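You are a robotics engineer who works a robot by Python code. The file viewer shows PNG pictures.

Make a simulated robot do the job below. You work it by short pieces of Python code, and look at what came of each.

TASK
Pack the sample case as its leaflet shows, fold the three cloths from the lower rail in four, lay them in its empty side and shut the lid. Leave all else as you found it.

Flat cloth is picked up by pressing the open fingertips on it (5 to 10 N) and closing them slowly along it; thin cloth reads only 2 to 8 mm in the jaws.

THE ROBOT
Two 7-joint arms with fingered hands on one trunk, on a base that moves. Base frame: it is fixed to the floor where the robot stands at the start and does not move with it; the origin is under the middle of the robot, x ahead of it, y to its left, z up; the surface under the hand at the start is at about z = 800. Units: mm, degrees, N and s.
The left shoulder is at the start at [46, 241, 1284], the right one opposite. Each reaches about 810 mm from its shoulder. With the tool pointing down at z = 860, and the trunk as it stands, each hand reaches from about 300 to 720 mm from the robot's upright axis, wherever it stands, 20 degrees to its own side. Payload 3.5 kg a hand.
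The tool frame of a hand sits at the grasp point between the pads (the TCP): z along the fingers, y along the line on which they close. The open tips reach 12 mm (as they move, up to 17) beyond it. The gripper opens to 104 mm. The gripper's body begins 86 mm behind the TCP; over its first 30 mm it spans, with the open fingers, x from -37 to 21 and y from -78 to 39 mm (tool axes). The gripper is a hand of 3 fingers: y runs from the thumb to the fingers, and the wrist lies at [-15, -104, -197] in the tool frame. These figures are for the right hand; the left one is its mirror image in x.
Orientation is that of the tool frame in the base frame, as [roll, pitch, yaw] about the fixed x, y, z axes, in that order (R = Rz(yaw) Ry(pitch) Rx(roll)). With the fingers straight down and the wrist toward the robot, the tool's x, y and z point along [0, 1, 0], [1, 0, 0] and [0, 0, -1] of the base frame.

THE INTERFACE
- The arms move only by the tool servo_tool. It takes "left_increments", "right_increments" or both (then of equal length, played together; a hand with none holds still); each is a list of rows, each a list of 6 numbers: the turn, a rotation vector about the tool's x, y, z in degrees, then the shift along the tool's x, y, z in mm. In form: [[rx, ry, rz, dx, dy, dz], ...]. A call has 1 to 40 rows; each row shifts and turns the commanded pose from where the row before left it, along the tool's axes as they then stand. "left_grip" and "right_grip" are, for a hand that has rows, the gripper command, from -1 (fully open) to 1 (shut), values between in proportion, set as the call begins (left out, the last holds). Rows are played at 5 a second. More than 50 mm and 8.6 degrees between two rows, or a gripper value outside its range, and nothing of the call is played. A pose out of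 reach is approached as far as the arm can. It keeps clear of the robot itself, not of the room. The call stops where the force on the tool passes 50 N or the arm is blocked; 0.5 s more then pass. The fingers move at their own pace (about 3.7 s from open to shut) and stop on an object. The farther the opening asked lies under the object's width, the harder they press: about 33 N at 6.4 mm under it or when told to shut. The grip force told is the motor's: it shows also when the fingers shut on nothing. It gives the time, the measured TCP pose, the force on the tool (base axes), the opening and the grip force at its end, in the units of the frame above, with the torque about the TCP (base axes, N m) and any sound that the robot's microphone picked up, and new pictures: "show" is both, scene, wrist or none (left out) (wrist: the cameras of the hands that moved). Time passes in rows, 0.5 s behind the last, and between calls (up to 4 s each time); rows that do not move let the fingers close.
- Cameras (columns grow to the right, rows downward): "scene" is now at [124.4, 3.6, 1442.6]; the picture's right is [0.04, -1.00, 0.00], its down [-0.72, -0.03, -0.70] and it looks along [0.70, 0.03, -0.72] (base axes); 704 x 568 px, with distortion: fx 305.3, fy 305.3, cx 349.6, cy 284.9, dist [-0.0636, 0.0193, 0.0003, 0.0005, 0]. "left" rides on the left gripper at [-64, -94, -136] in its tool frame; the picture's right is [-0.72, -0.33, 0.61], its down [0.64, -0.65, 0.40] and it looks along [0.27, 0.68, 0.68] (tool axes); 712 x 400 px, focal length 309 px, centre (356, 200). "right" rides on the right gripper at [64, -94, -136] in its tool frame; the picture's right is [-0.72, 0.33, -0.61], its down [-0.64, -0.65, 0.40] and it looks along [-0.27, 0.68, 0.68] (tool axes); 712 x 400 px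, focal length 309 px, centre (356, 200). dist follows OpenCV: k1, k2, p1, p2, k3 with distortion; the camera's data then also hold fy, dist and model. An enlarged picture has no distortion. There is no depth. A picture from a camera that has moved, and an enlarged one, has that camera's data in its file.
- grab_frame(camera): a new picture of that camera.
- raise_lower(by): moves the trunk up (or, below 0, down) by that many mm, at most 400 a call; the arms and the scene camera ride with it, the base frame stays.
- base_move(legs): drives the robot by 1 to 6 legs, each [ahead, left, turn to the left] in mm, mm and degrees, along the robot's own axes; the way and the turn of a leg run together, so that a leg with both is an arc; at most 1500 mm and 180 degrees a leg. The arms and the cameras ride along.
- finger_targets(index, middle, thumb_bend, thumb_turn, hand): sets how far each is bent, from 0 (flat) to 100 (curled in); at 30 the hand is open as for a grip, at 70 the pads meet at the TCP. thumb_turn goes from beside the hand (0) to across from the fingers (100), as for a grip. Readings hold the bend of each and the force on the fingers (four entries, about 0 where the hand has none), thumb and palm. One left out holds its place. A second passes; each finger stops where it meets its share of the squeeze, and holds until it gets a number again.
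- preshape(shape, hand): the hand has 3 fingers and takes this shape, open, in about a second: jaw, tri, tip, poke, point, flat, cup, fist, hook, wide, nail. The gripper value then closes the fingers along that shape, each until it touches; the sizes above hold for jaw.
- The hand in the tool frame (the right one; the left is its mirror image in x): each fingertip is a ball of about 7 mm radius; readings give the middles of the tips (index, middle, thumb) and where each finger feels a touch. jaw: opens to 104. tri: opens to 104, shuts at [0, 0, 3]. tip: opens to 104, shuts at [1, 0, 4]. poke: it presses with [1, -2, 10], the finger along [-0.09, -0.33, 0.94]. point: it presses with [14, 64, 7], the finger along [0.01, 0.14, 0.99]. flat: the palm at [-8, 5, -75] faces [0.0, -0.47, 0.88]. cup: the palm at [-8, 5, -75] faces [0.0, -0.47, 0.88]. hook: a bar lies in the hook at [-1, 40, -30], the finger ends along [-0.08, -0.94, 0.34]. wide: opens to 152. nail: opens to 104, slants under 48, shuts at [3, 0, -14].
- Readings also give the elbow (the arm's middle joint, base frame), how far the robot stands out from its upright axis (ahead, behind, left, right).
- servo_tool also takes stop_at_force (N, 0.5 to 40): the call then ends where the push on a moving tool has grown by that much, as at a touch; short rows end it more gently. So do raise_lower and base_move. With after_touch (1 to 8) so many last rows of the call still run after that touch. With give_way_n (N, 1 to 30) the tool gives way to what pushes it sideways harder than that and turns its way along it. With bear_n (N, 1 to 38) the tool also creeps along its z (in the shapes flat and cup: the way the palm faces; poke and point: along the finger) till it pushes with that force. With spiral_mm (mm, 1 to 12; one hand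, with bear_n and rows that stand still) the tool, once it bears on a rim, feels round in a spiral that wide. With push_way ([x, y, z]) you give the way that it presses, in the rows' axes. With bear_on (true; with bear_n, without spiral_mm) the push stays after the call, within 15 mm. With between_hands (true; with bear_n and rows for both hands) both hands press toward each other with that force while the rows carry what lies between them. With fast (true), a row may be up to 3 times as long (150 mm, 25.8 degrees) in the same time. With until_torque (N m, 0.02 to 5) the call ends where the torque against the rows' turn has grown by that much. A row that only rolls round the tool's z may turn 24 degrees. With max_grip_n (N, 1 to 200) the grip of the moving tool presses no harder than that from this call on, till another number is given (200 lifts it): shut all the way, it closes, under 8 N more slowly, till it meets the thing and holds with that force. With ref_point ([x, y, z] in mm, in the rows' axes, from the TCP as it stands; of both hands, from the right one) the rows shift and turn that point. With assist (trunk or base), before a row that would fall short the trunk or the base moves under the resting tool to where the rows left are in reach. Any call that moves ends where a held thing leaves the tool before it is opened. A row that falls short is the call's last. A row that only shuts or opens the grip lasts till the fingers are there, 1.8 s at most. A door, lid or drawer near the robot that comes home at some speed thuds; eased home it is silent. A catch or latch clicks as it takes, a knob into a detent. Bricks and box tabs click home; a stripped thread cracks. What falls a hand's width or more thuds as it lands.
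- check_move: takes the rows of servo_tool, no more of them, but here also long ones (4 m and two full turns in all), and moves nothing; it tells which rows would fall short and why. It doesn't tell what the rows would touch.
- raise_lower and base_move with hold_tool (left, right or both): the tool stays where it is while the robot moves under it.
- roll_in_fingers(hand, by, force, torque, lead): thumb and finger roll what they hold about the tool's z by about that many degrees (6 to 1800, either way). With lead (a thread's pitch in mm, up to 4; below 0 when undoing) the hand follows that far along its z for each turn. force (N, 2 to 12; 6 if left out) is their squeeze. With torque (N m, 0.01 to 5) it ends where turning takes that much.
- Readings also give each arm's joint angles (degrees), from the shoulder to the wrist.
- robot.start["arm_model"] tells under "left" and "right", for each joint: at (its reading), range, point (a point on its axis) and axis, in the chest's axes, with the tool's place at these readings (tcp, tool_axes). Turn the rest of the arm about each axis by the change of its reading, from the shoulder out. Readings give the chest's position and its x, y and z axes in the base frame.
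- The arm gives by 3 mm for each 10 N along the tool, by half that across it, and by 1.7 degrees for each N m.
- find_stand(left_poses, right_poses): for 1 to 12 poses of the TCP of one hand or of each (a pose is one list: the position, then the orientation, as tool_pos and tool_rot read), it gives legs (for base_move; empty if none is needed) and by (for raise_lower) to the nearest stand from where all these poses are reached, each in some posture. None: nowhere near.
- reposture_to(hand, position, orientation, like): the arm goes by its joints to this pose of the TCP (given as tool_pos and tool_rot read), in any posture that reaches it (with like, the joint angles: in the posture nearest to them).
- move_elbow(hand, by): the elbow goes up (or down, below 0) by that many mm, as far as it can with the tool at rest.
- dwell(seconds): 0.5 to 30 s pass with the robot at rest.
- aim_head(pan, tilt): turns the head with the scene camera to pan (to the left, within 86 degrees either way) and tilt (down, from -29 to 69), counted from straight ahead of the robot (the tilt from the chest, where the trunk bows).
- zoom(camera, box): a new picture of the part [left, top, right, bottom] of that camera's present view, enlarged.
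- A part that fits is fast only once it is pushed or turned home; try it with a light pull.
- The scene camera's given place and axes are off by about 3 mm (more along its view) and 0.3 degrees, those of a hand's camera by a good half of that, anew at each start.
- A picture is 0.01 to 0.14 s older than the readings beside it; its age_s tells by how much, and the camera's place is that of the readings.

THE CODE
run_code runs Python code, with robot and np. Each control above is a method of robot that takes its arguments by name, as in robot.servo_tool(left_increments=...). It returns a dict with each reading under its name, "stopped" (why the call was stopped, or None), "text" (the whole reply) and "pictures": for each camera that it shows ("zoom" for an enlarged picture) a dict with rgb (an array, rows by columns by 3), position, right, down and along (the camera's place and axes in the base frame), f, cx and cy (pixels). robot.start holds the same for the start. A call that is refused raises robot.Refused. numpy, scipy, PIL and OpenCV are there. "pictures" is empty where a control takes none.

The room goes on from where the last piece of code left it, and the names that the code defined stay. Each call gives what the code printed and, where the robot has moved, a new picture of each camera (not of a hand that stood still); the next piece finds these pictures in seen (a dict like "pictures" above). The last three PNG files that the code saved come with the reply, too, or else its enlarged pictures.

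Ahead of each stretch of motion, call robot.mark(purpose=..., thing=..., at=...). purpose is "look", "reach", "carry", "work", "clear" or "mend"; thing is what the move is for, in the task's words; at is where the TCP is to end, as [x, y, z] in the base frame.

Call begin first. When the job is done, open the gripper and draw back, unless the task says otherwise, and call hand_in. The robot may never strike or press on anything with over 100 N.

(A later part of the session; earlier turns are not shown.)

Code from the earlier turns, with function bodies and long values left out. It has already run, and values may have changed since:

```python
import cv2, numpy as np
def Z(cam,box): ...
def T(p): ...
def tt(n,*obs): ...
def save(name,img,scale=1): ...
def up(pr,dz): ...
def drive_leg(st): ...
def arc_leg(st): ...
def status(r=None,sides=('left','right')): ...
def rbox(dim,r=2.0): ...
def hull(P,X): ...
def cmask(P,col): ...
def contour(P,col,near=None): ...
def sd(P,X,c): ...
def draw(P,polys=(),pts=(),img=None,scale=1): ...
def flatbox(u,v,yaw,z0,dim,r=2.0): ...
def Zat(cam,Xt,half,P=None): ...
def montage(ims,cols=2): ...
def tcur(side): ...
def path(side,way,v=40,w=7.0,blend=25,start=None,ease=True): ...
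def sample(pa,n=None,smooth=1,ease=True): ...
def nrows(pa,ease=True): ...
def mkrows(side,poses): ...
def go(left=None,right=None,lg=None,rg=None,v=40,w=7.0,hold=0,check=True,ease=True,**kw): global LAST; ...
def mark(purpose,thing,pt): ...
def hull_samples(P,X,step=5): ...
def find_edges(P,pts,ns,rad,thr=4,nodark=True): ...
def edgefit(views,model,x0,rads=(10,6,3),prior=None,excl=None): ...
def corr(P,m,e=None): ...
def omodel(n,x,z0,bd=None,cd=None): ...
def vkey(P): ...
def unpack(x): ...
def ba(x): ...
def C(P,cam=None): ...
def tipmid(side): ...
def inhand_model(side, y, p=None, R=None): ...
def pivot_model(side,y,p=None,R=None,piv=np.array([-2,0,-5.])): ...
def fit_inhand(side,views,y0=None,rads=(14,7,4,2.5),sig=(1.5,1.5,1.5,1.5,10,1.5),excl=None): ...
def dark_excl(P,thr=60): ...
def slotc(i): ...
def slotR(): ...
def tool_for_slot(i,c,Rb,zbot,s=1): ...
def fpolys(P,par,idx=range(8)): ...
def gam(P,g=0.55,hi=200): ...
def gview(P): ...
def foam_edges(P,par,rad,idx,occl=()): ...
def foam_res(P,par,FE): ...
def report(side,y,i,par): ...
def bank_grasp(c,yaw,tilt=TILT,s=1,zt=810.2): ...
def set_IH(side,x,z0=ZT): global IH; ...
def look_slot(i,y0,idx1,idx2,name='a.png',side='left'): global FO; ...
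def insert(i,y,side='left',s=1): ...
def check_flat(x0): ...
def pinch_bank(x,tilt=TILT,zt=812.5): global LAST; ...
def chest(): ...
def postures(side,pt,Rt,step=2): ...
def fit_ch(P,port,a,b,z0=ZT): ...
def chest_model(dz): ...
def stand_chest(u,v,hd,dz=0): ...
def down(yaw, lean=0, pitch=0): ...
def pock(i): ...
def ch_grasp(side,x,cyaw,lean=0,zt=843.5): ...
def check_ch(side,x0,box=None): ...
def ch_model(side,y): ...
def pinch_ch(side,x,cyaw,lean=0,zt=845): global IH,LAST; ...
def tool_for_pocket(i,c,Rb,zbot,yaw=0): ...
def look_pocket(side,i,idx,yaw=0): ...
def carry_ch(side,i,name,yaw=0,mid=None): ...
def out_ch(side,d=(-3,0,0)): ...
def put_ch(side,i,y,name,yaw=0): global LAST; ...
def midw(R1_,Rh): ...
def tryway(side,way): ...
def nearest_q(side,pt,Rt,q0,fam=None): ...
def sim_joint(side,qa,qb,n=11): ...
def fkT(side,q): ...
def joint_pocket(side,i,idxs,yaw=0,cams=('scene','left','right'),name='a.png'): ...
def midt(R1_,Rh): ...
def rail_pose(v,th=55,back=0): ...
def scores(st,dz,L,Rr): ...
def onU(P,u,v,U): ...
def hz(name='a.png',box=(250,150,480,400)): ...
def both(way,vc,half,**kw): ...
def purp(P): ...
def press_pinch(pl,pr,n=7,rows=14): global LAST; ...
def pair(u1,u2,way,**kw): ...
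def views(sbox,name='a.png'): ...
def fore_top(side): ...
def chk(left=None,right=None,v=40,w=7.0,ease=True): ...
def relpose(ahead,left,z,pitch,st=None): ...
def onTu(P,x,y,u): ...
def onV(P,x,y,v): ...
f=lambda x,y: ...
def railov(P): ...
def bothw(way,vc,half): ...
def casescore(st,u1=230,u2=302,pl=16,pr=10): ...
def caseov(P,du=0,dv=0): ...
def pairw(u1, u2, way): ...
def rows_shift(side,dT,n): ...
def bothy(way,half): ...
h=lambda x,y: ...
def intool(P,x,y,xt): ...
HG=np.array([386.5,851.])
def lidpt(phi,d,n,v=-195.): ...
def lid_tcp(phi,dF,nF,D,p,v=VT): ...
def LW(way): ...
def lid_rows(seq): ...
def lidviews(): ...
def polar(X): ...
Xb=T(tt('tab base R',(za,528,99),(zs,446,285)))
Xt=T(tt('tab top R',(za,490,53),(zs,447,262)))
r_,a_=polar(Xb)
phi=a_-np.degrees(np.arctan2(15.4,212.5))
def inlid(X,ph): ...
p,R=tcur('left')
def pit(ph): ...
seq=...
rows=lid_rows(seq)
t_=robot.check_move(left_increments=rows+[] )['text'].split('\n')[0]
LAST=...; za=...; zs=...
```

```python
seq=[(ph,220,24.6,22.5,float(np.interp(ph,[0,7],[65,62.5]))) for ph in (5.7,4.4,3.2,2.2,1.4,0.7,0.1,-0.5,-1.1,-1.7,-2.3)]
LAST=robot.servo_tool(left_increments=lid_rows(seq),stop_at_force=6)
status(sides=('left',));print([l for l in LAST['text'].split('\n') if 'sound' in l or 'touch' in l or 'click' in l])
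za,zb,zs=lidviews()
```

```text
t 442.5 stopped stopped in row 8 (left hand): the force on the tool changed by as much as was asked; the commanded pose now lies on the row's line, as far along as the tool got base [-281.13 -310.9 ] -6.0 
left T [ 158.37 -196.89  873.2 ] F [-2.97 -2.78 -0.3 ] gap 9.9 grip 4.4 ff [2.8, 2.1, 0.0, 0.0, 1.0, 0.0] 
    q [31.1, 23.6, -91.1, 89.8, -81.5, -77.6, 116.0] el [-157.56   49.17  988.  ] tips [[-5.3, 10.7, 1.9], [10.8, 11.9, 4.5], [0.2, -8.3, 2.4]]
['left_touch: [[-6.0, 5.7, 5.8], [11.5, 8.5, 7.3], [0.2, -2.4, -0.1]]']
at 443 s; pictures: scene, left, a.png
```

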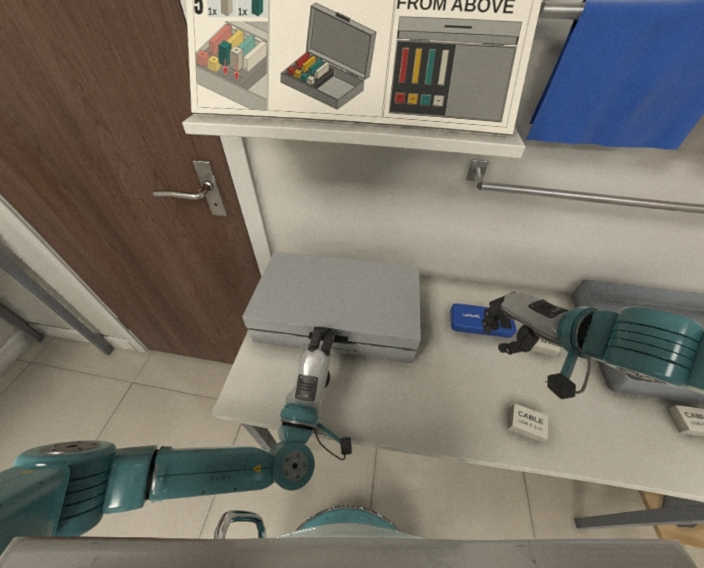

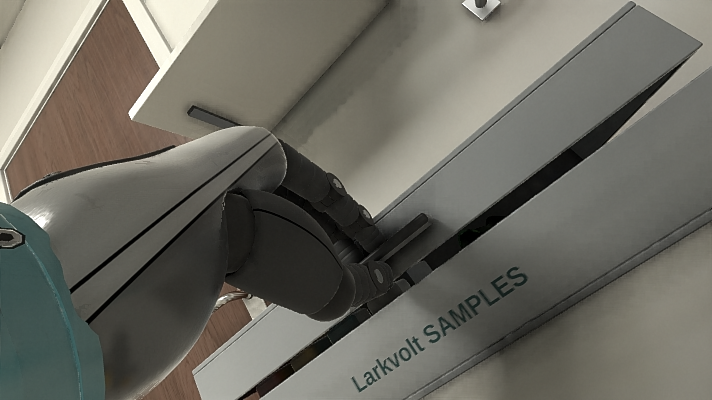

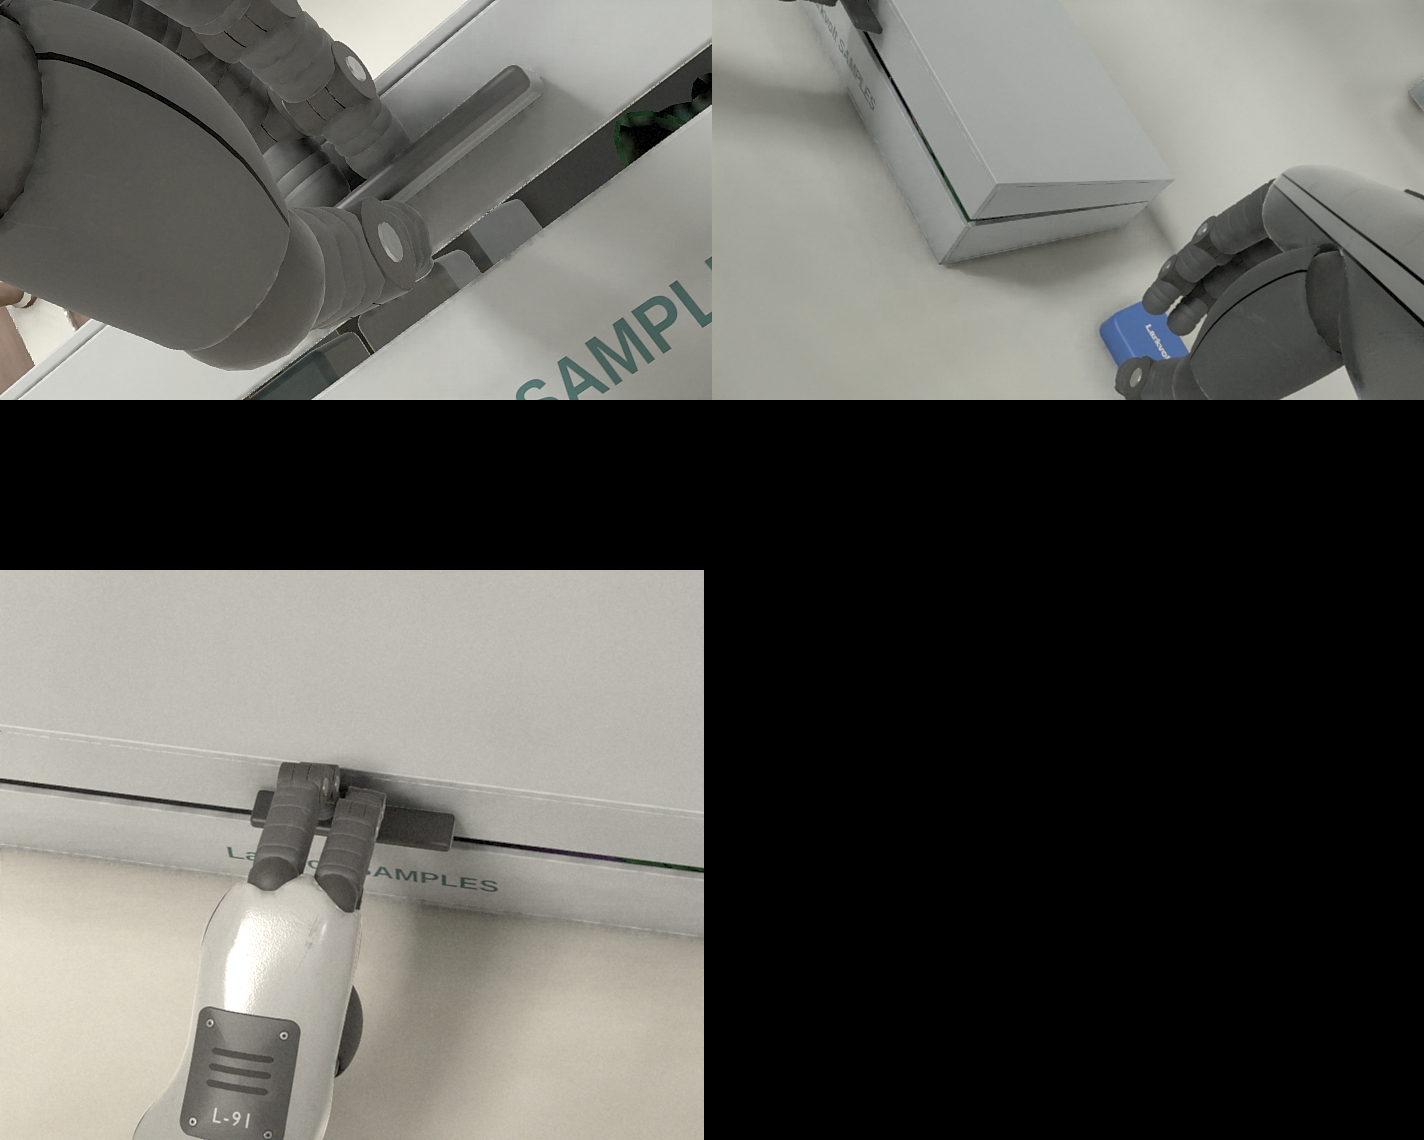

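```python
status()
a=C(robot.grab_frame(camera='left')['pictures']['left'],'left')
z1=C(Z('left',[420,120,712,284]),'left');z2=C(Z('left',[200,260,450,400]),'left');z3=C(Z('right',[150,100,370,224]),'right')
save('a.png',montage([gam(z1,0.45),gam(z2,0.45),gam(z3,0.6)]))
def lidgap():
    a=C(robot.grab_frame(camera='left')['pictures']['left'],'left');return a
print('lid lower edge',onU(a,500,199,177),'case top edge',onU(a,512,213,177))
print('tab right end',onU(a,422,217,162))
print(LAST['text'][:400])
```

```text
t 442.5 stopped stopped in row 8 (left hand): the force on the tool changed by as much as was asked; the commanded pose now lies on the row's line, as far along as the tool got base [-281.13 -310.9 ] -6.0 
left T [ 158.37 -196.89  873.2 ] F [-2.97 -2.78 -0.3 ] gap 9.9 grip 4.4 ff [2.8, 2.1, 0.0, 0.0, 1.0, 0.0] 
    q [31.1, 23.6, -91.1, 89.8, -81.5, -77.6, 116.0] el [-157.56   49.17  988.  ] tips [[-5.3, 10.7, 1.9], [10.8, 11.9, 4.5], [0.2, -8.3, 2.4]]
right T [ 168.49 -499.55  951.2 ] F [-0.26 -0.18 -0.2 ] gap 23.8 grip 0.1 ff [0.0, 0.0, 0.0, 0.1, 0.0, 0.0] 
    q [43.7, 78.7, -63.2, 134.7, 29.7, -44.8, 53.6] el [ -80.49 -816.17 1190.  ] tips [[5.7, 19.1, 3.3], [-11.0, 19.2, 3.8], [-0.7, -20.1, 3.3]]
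lid lower edge [ 177.   -272.39  859.14] case top edge [ 177.   -272.02  849.8 ]
tab right end [ 162.   -235.96  875.19]
clock: 442.5
left_tool_pos: [670.8, -133.7, 873.2]
left_tool_rot: [114.7, 0.0, 74.7]
left_contact_force: [-3.6, -1.9, -0.3]
left_torque: [-0.13, -0.5, 0.49]
left_finger_gap: 9.9
left_grasp_force: 4.4
left_shape: jaw
left_bend: [68.0, 67.0, 66.0, 100.0]
left_finger forces: [2.8, 2.1, 0.0, 0.0, 1.0, 0.0]
left_fingertips: [[-5.3, 10.7, 1.9], [10.8, 11.9, 4.5], [0.2, -8.3, 2.4]]
left_touch: [[-6.0, 5.
at 443 s; pictures: a.png
```

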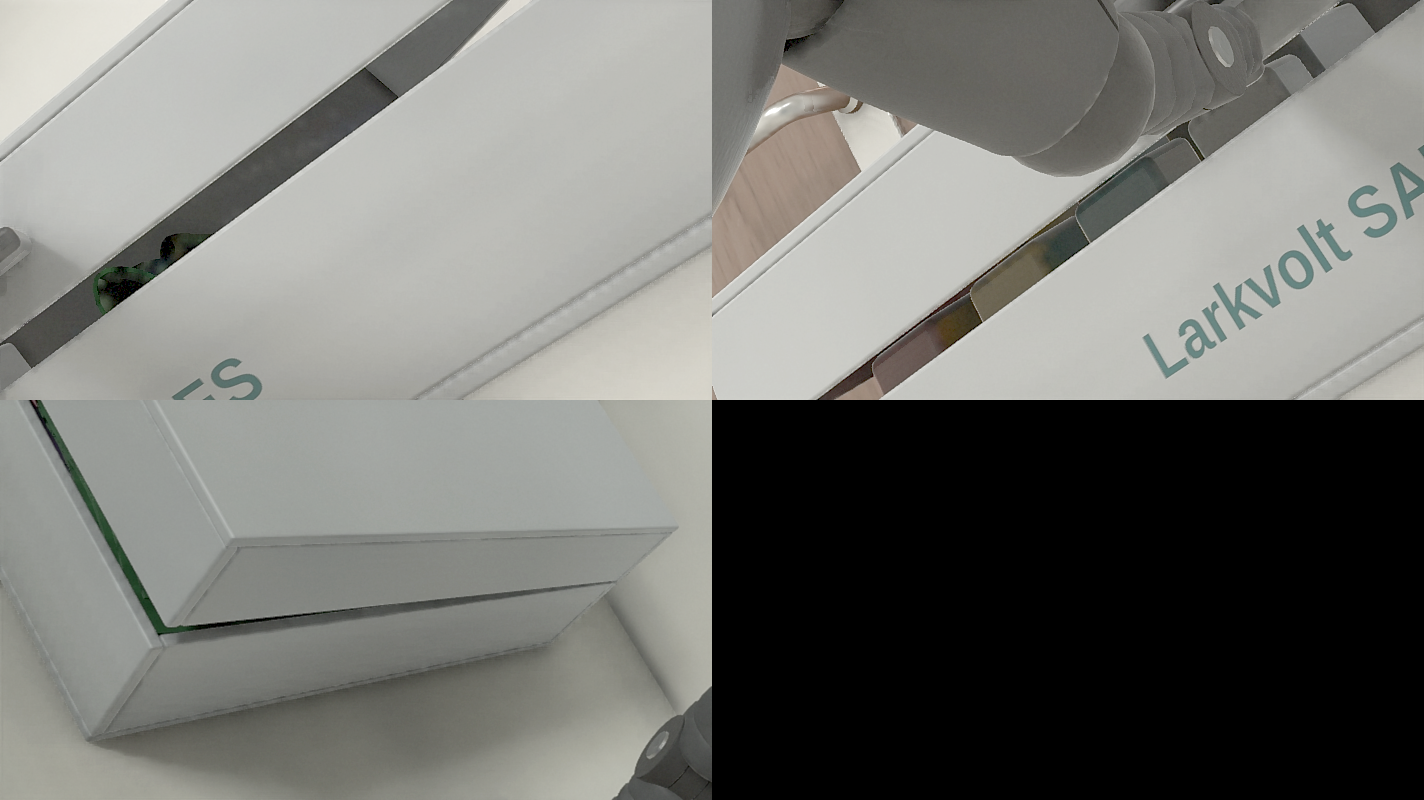

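```python
mark('work','lid',[158,-197,860])
LAST=robot.servo_tool(left_increments=rows_shift('left',[0,0,-16],10),max_grip_n=40,stop_at_force=20)
status(sides=('left',));print([l for l in LAST['text'].split('\n') if 'sound' in l or 'touch' in l or 'click' in l])
a=C(robot.grab_frame(camera='left')['pictures']['left'],'left')
z1=C(Z('left',[420,120,712,284]),'left');z3=C(Z('right',[150,100,370,224]),'right')
save('a.png',montage([gam(z1,0.45),gam(z3,0.6)]))
```

```text
t 445.0 stopped None base [-281.22 -310.93] -6.0 
left T [ 156.49 -196.47  862.8 ] F [-7.07 -0.69 11.8 ] gap 10.8 grip 4.8 ff [13.6, 4.5, 0.0, 0.0, 0.5, 0.1] 
    q [30.4, 22.5, -91.3, 86.2, -83.2, -78.1, 118.7] el [-159.13   43.55  985.  ] tips [[-6.2, 12.0, 3.5], [10.6, 13.3, 3.4], [-0.9, -8.2, 0.7]]
['left_touch: [[-4.9, 9.5, 8.0], [12.3, 9.2, 8.0], [-1.1, -1.0, 0.0]]', 'heard: click']
at 445 s; pictures: scene, left, a.png
```

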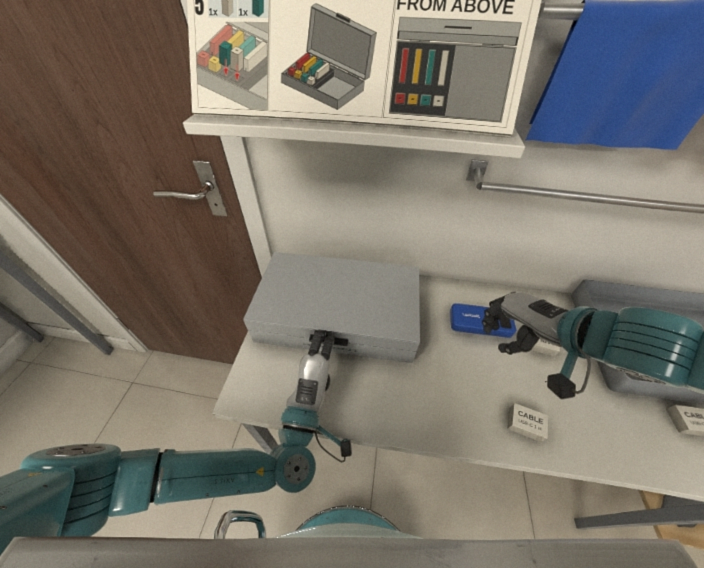

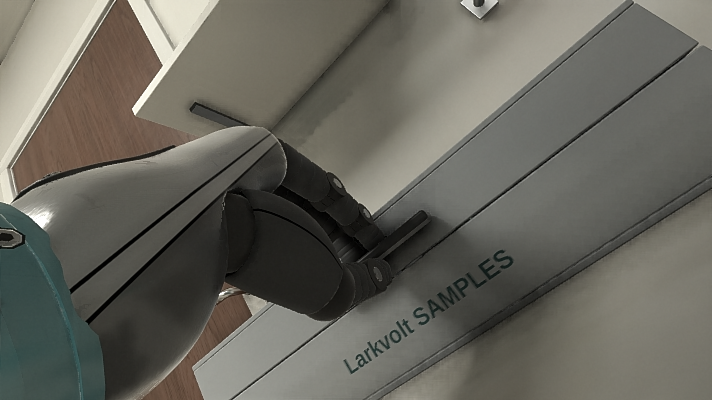

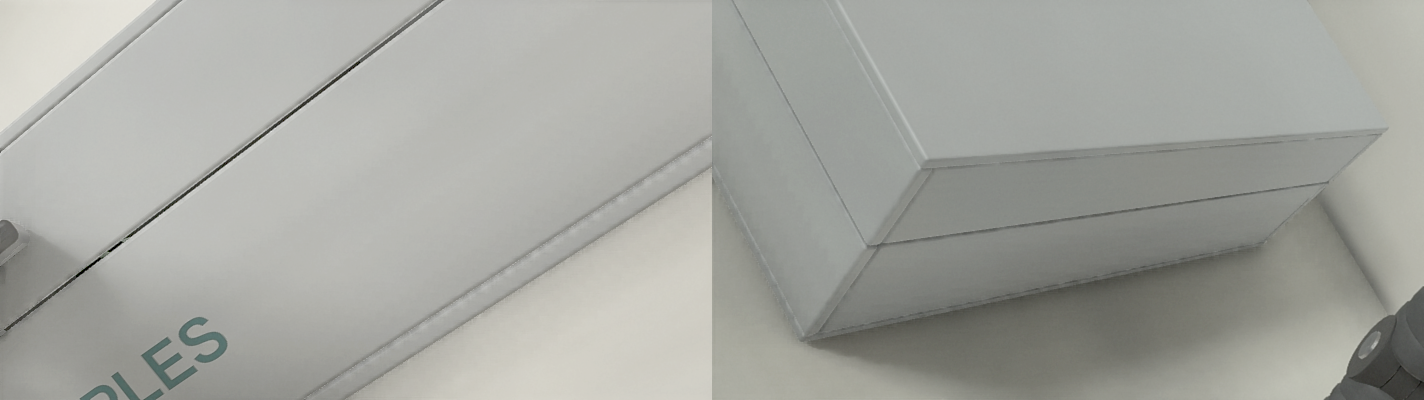

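```python
mark('clear','lid',[95,-160,980])
r=go(left=[([151,-197,862],down(0,0,65),5),([128,-197,868],down(0,0,63),10)],lg=0.5,ease=False)
status(sides=('left',))
if r and not r['stopped']:
    r=go(left=[([112,-190,915],down(0,0,52)),([105,-160,985],down(0,0,35))],right=[([135,-510,985],down(22,0,20))],lg=-1,rg=-1,v=25)
    status()
print([l for l in LAST['text'].split('\n') if 'heard' in l])
zs=C(Zat('scene',[270,-200,850],190),'scene');zb=C(Zat('right',[230,-330,850],110),'right');za=C(Zat('left',[177,-200,850],110),'left')
save('a.png',montage([gam(zs,0.7),gam(zb,0.6),gam(za,0.6)]))
```

```text
t 446.3 stopped None base [-281.22 -310.93] -6.0 
left T [ 130.41 -196.66  861.3 ] F [-0.4  -1.56 -2.4 ] gap 28.1 grip 0.0 ff [0.1, 0.0, 0.1, 0.0, 0.0, 0.0] 
    q [27.9, 25.5, -91.5, 93.5, -81.3, -78.1, 113.6] el [-174.93   55.82  985.  ] tips [[-6.6, 20.1, 3.2], [11.1, 20.7, 3.8], [0.0, -19.5, 2.7]]
NOT MOVED: right hand would fall short: row 5, 6, 7 (row 5: joint 4 at its end (1 is at the shoulder); short by 5.0 mm and 1.0 degrees; the last pose is in reach with the trunk moved by 50.0 mm; with assist the robot looks for a place from which the rows are in reach)
left fingertips at the last pose, as now bent (base frame): [[645.0, -94.0, 994.0], [651.0, -78.0, 994.0], [614.0, -80.0, 972.0]]
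right fingertips at the last pose, as now bent (base frame): [[584.0, -421.0, 987.0], [586.0, -438.0, 987.0], [548.0, -432.0, 975.0]]
t 446.3 stopped None base [-281.22 -310.93] -6.0 
left T [ 130.41 -196.66  861.3 ] F [-0.4  -1.56 -2.4 ] gap 28.1 grip 0.0 ff [0.1, 0.0, 0.1, 0.0, 0.0, 0.0] 
    q [27.9, 25.5, -91.5, 93.5, -81.3, -78.1, 113.6] el [-174.93   55.82  985.  ] tips [[-6.6, 20.1, 3.2], [11.1, 20.7, 3.8], [0.0, -19.5, 2.7]]
right T [ 168.78 -499.47  951.4 ] F [ 0.25 -0.55 -0.7 ] gap 23.8 grip 0.1 ff [0.1, 0.0, 0.0, 0.0, 0.1, 0.1] 
    q [43.7, 78.7, -63.2, 134.7, 29.7, -44.8, 53.6] el [ -80.49 -816.17 1190.  ] tips [[5.7, 19.1, 3.3], [-11.0, 19.2, 3.8], [-0.7, -20.1, 3.3]]
[]
at 446 s; pictures: scene, left, a.png
```

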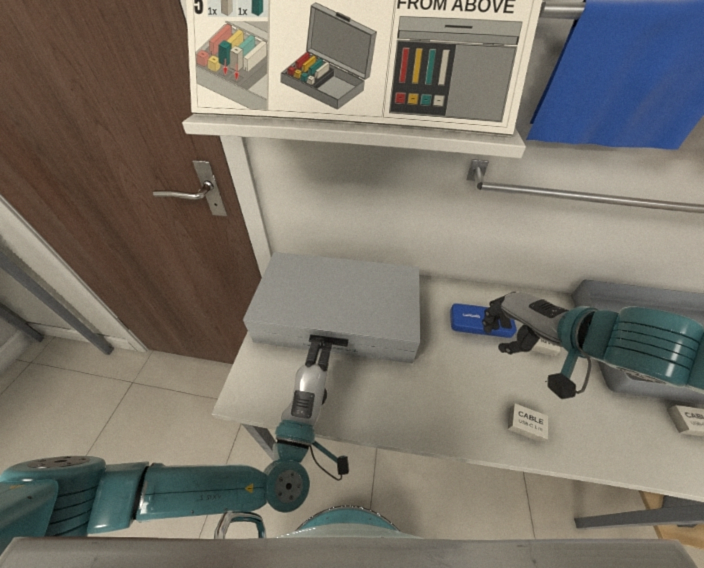

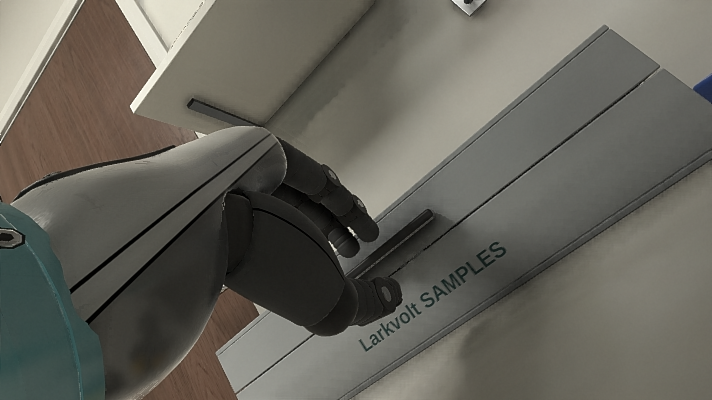

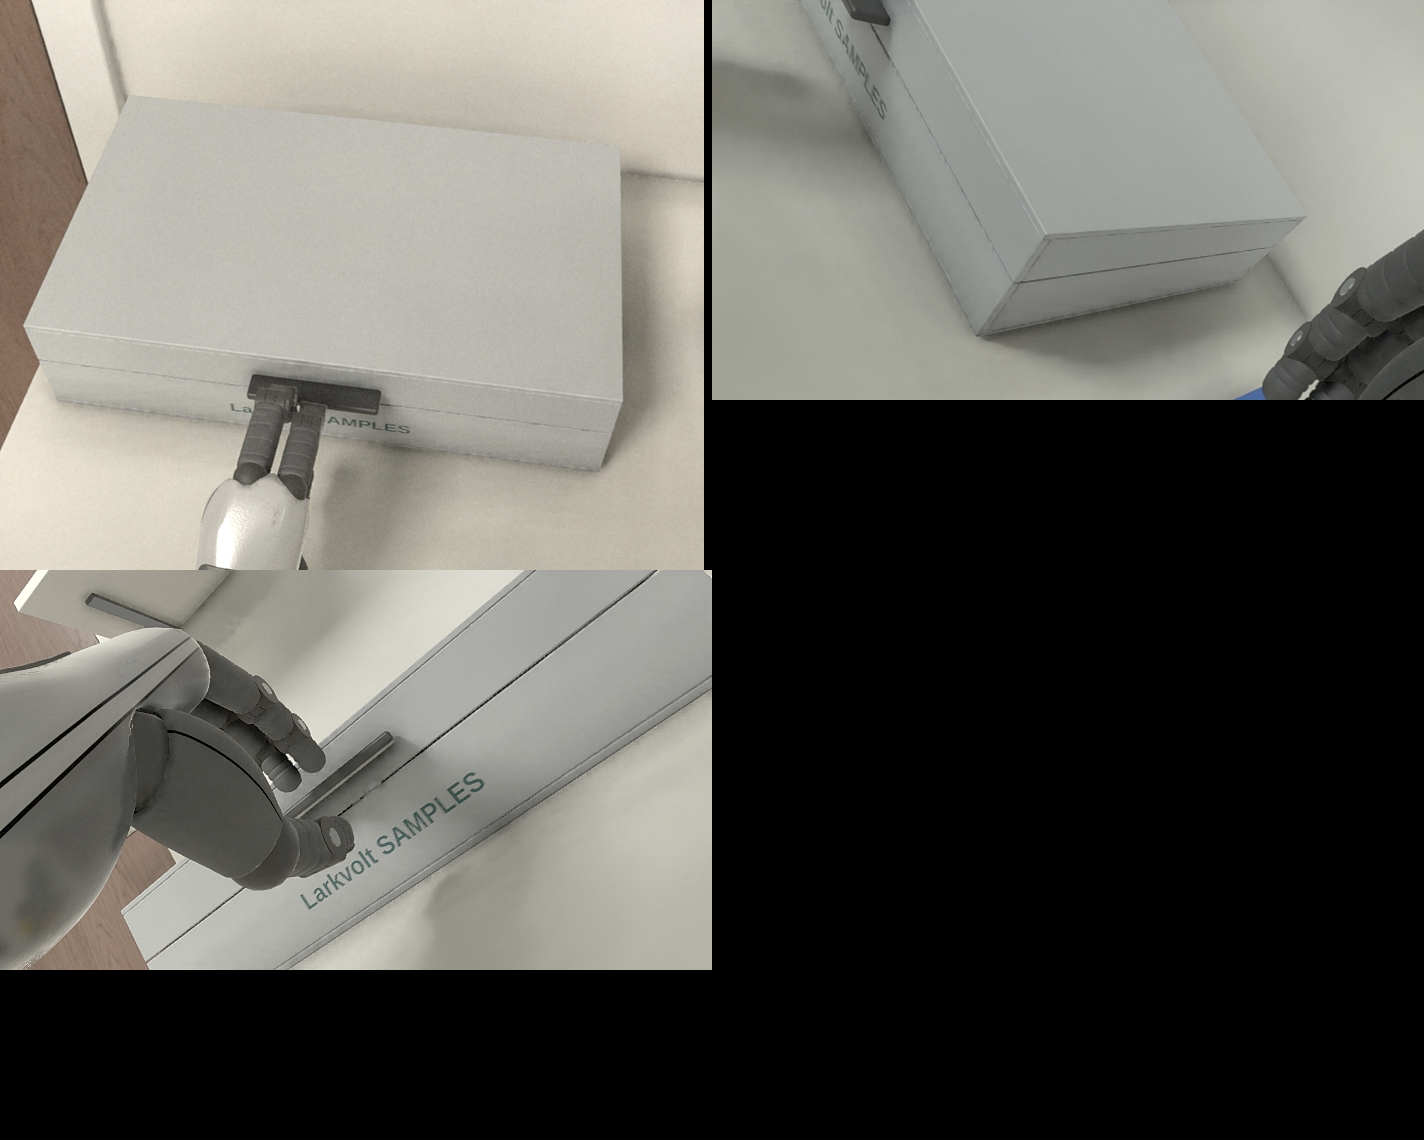

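```python
mark('clear','lid',[105,-160,985])
r=go(left=[([112,-190,915],down(0,0,52)),([105,-160,985],down(0,0,35))],right=[tcur('right')],lg=-1,rg=-1,v=22,hold=6)
status()
print([l for l in LAST['text'].split('\n') if 'heard' in l], LAST['stops so far'])
zs=C(Zat('scene',[270,-200,850],190),'scene');save('z.png',gam(zs,0.7))
```

```text
t 449.3 stopped None base [-281.22 -310.93] -6.0 
left T [ 104.85 -160.42  985.3 ] F [-0.51 -1.18 -2.8 ] gap 97.4 grip 0.1 ff [0.0, 0.0, 0.0, 0.1, 0.1, 0.0] 
    q [37.3, 39.0, -78.1, 141.0, -30.3, -86.0, 73.3] el [-155.34  124.42 1037.  ] tips [[-6.0, 59.3, 2.8], [11.3, 58.3, 3.8], [0.3, -58.4, 2.5]]
right T [ 168.78 -499.47  951.2 ] F [-0.24 -0.27 -0.6 ] gap 96.7 grip 0.0 ff [0.1, 0.0, 0.1, 0.0, 0.0, 0.1] 
    q [43.7, 78.7, -63.2, 134.7, 29.7, -44.8, 53.6] el [ -80.49 -816.17 1190.  ] tips [[6.0, 57.3, 2.8], [-11.2, 59.2, 4.0], [0.0, -59.7, 1.5]]
[] 1
at 449 s; pictures: scene, right, left, z.png
```

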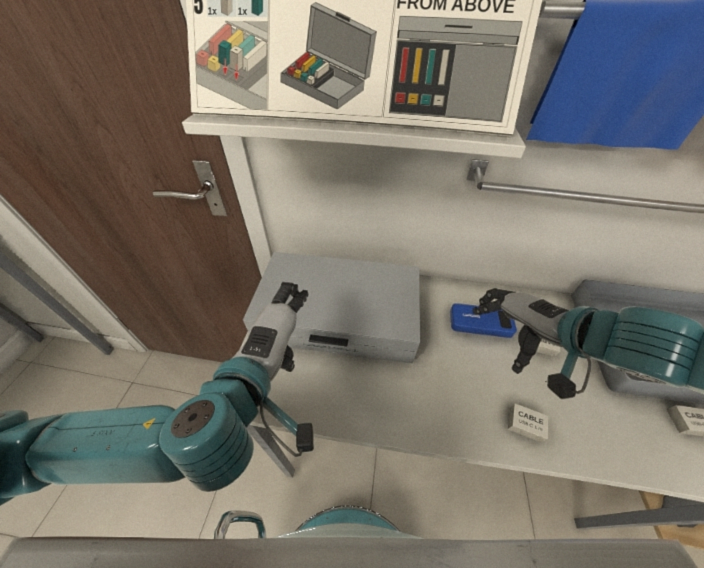

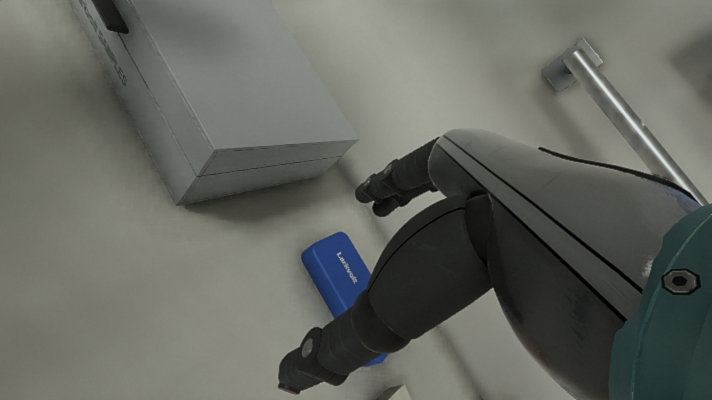

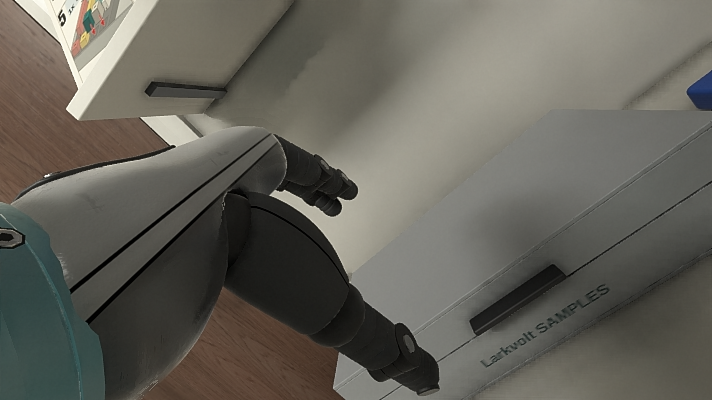

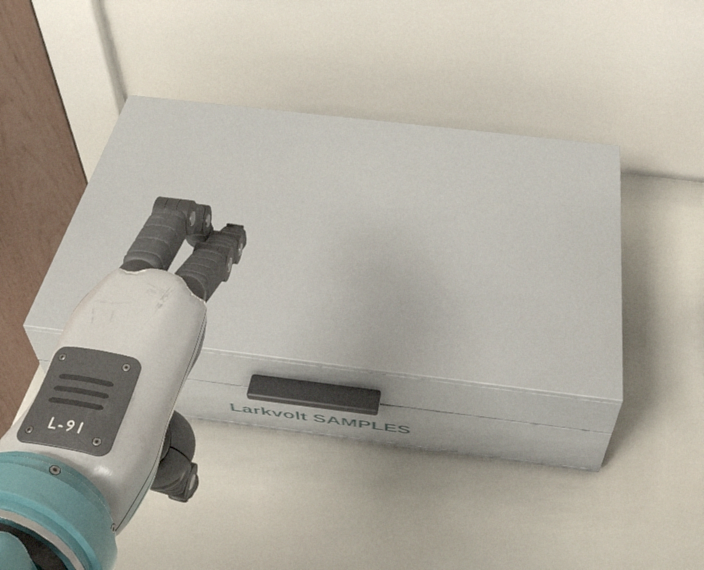

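Request:
hand_in()

```text
Handed in.
```

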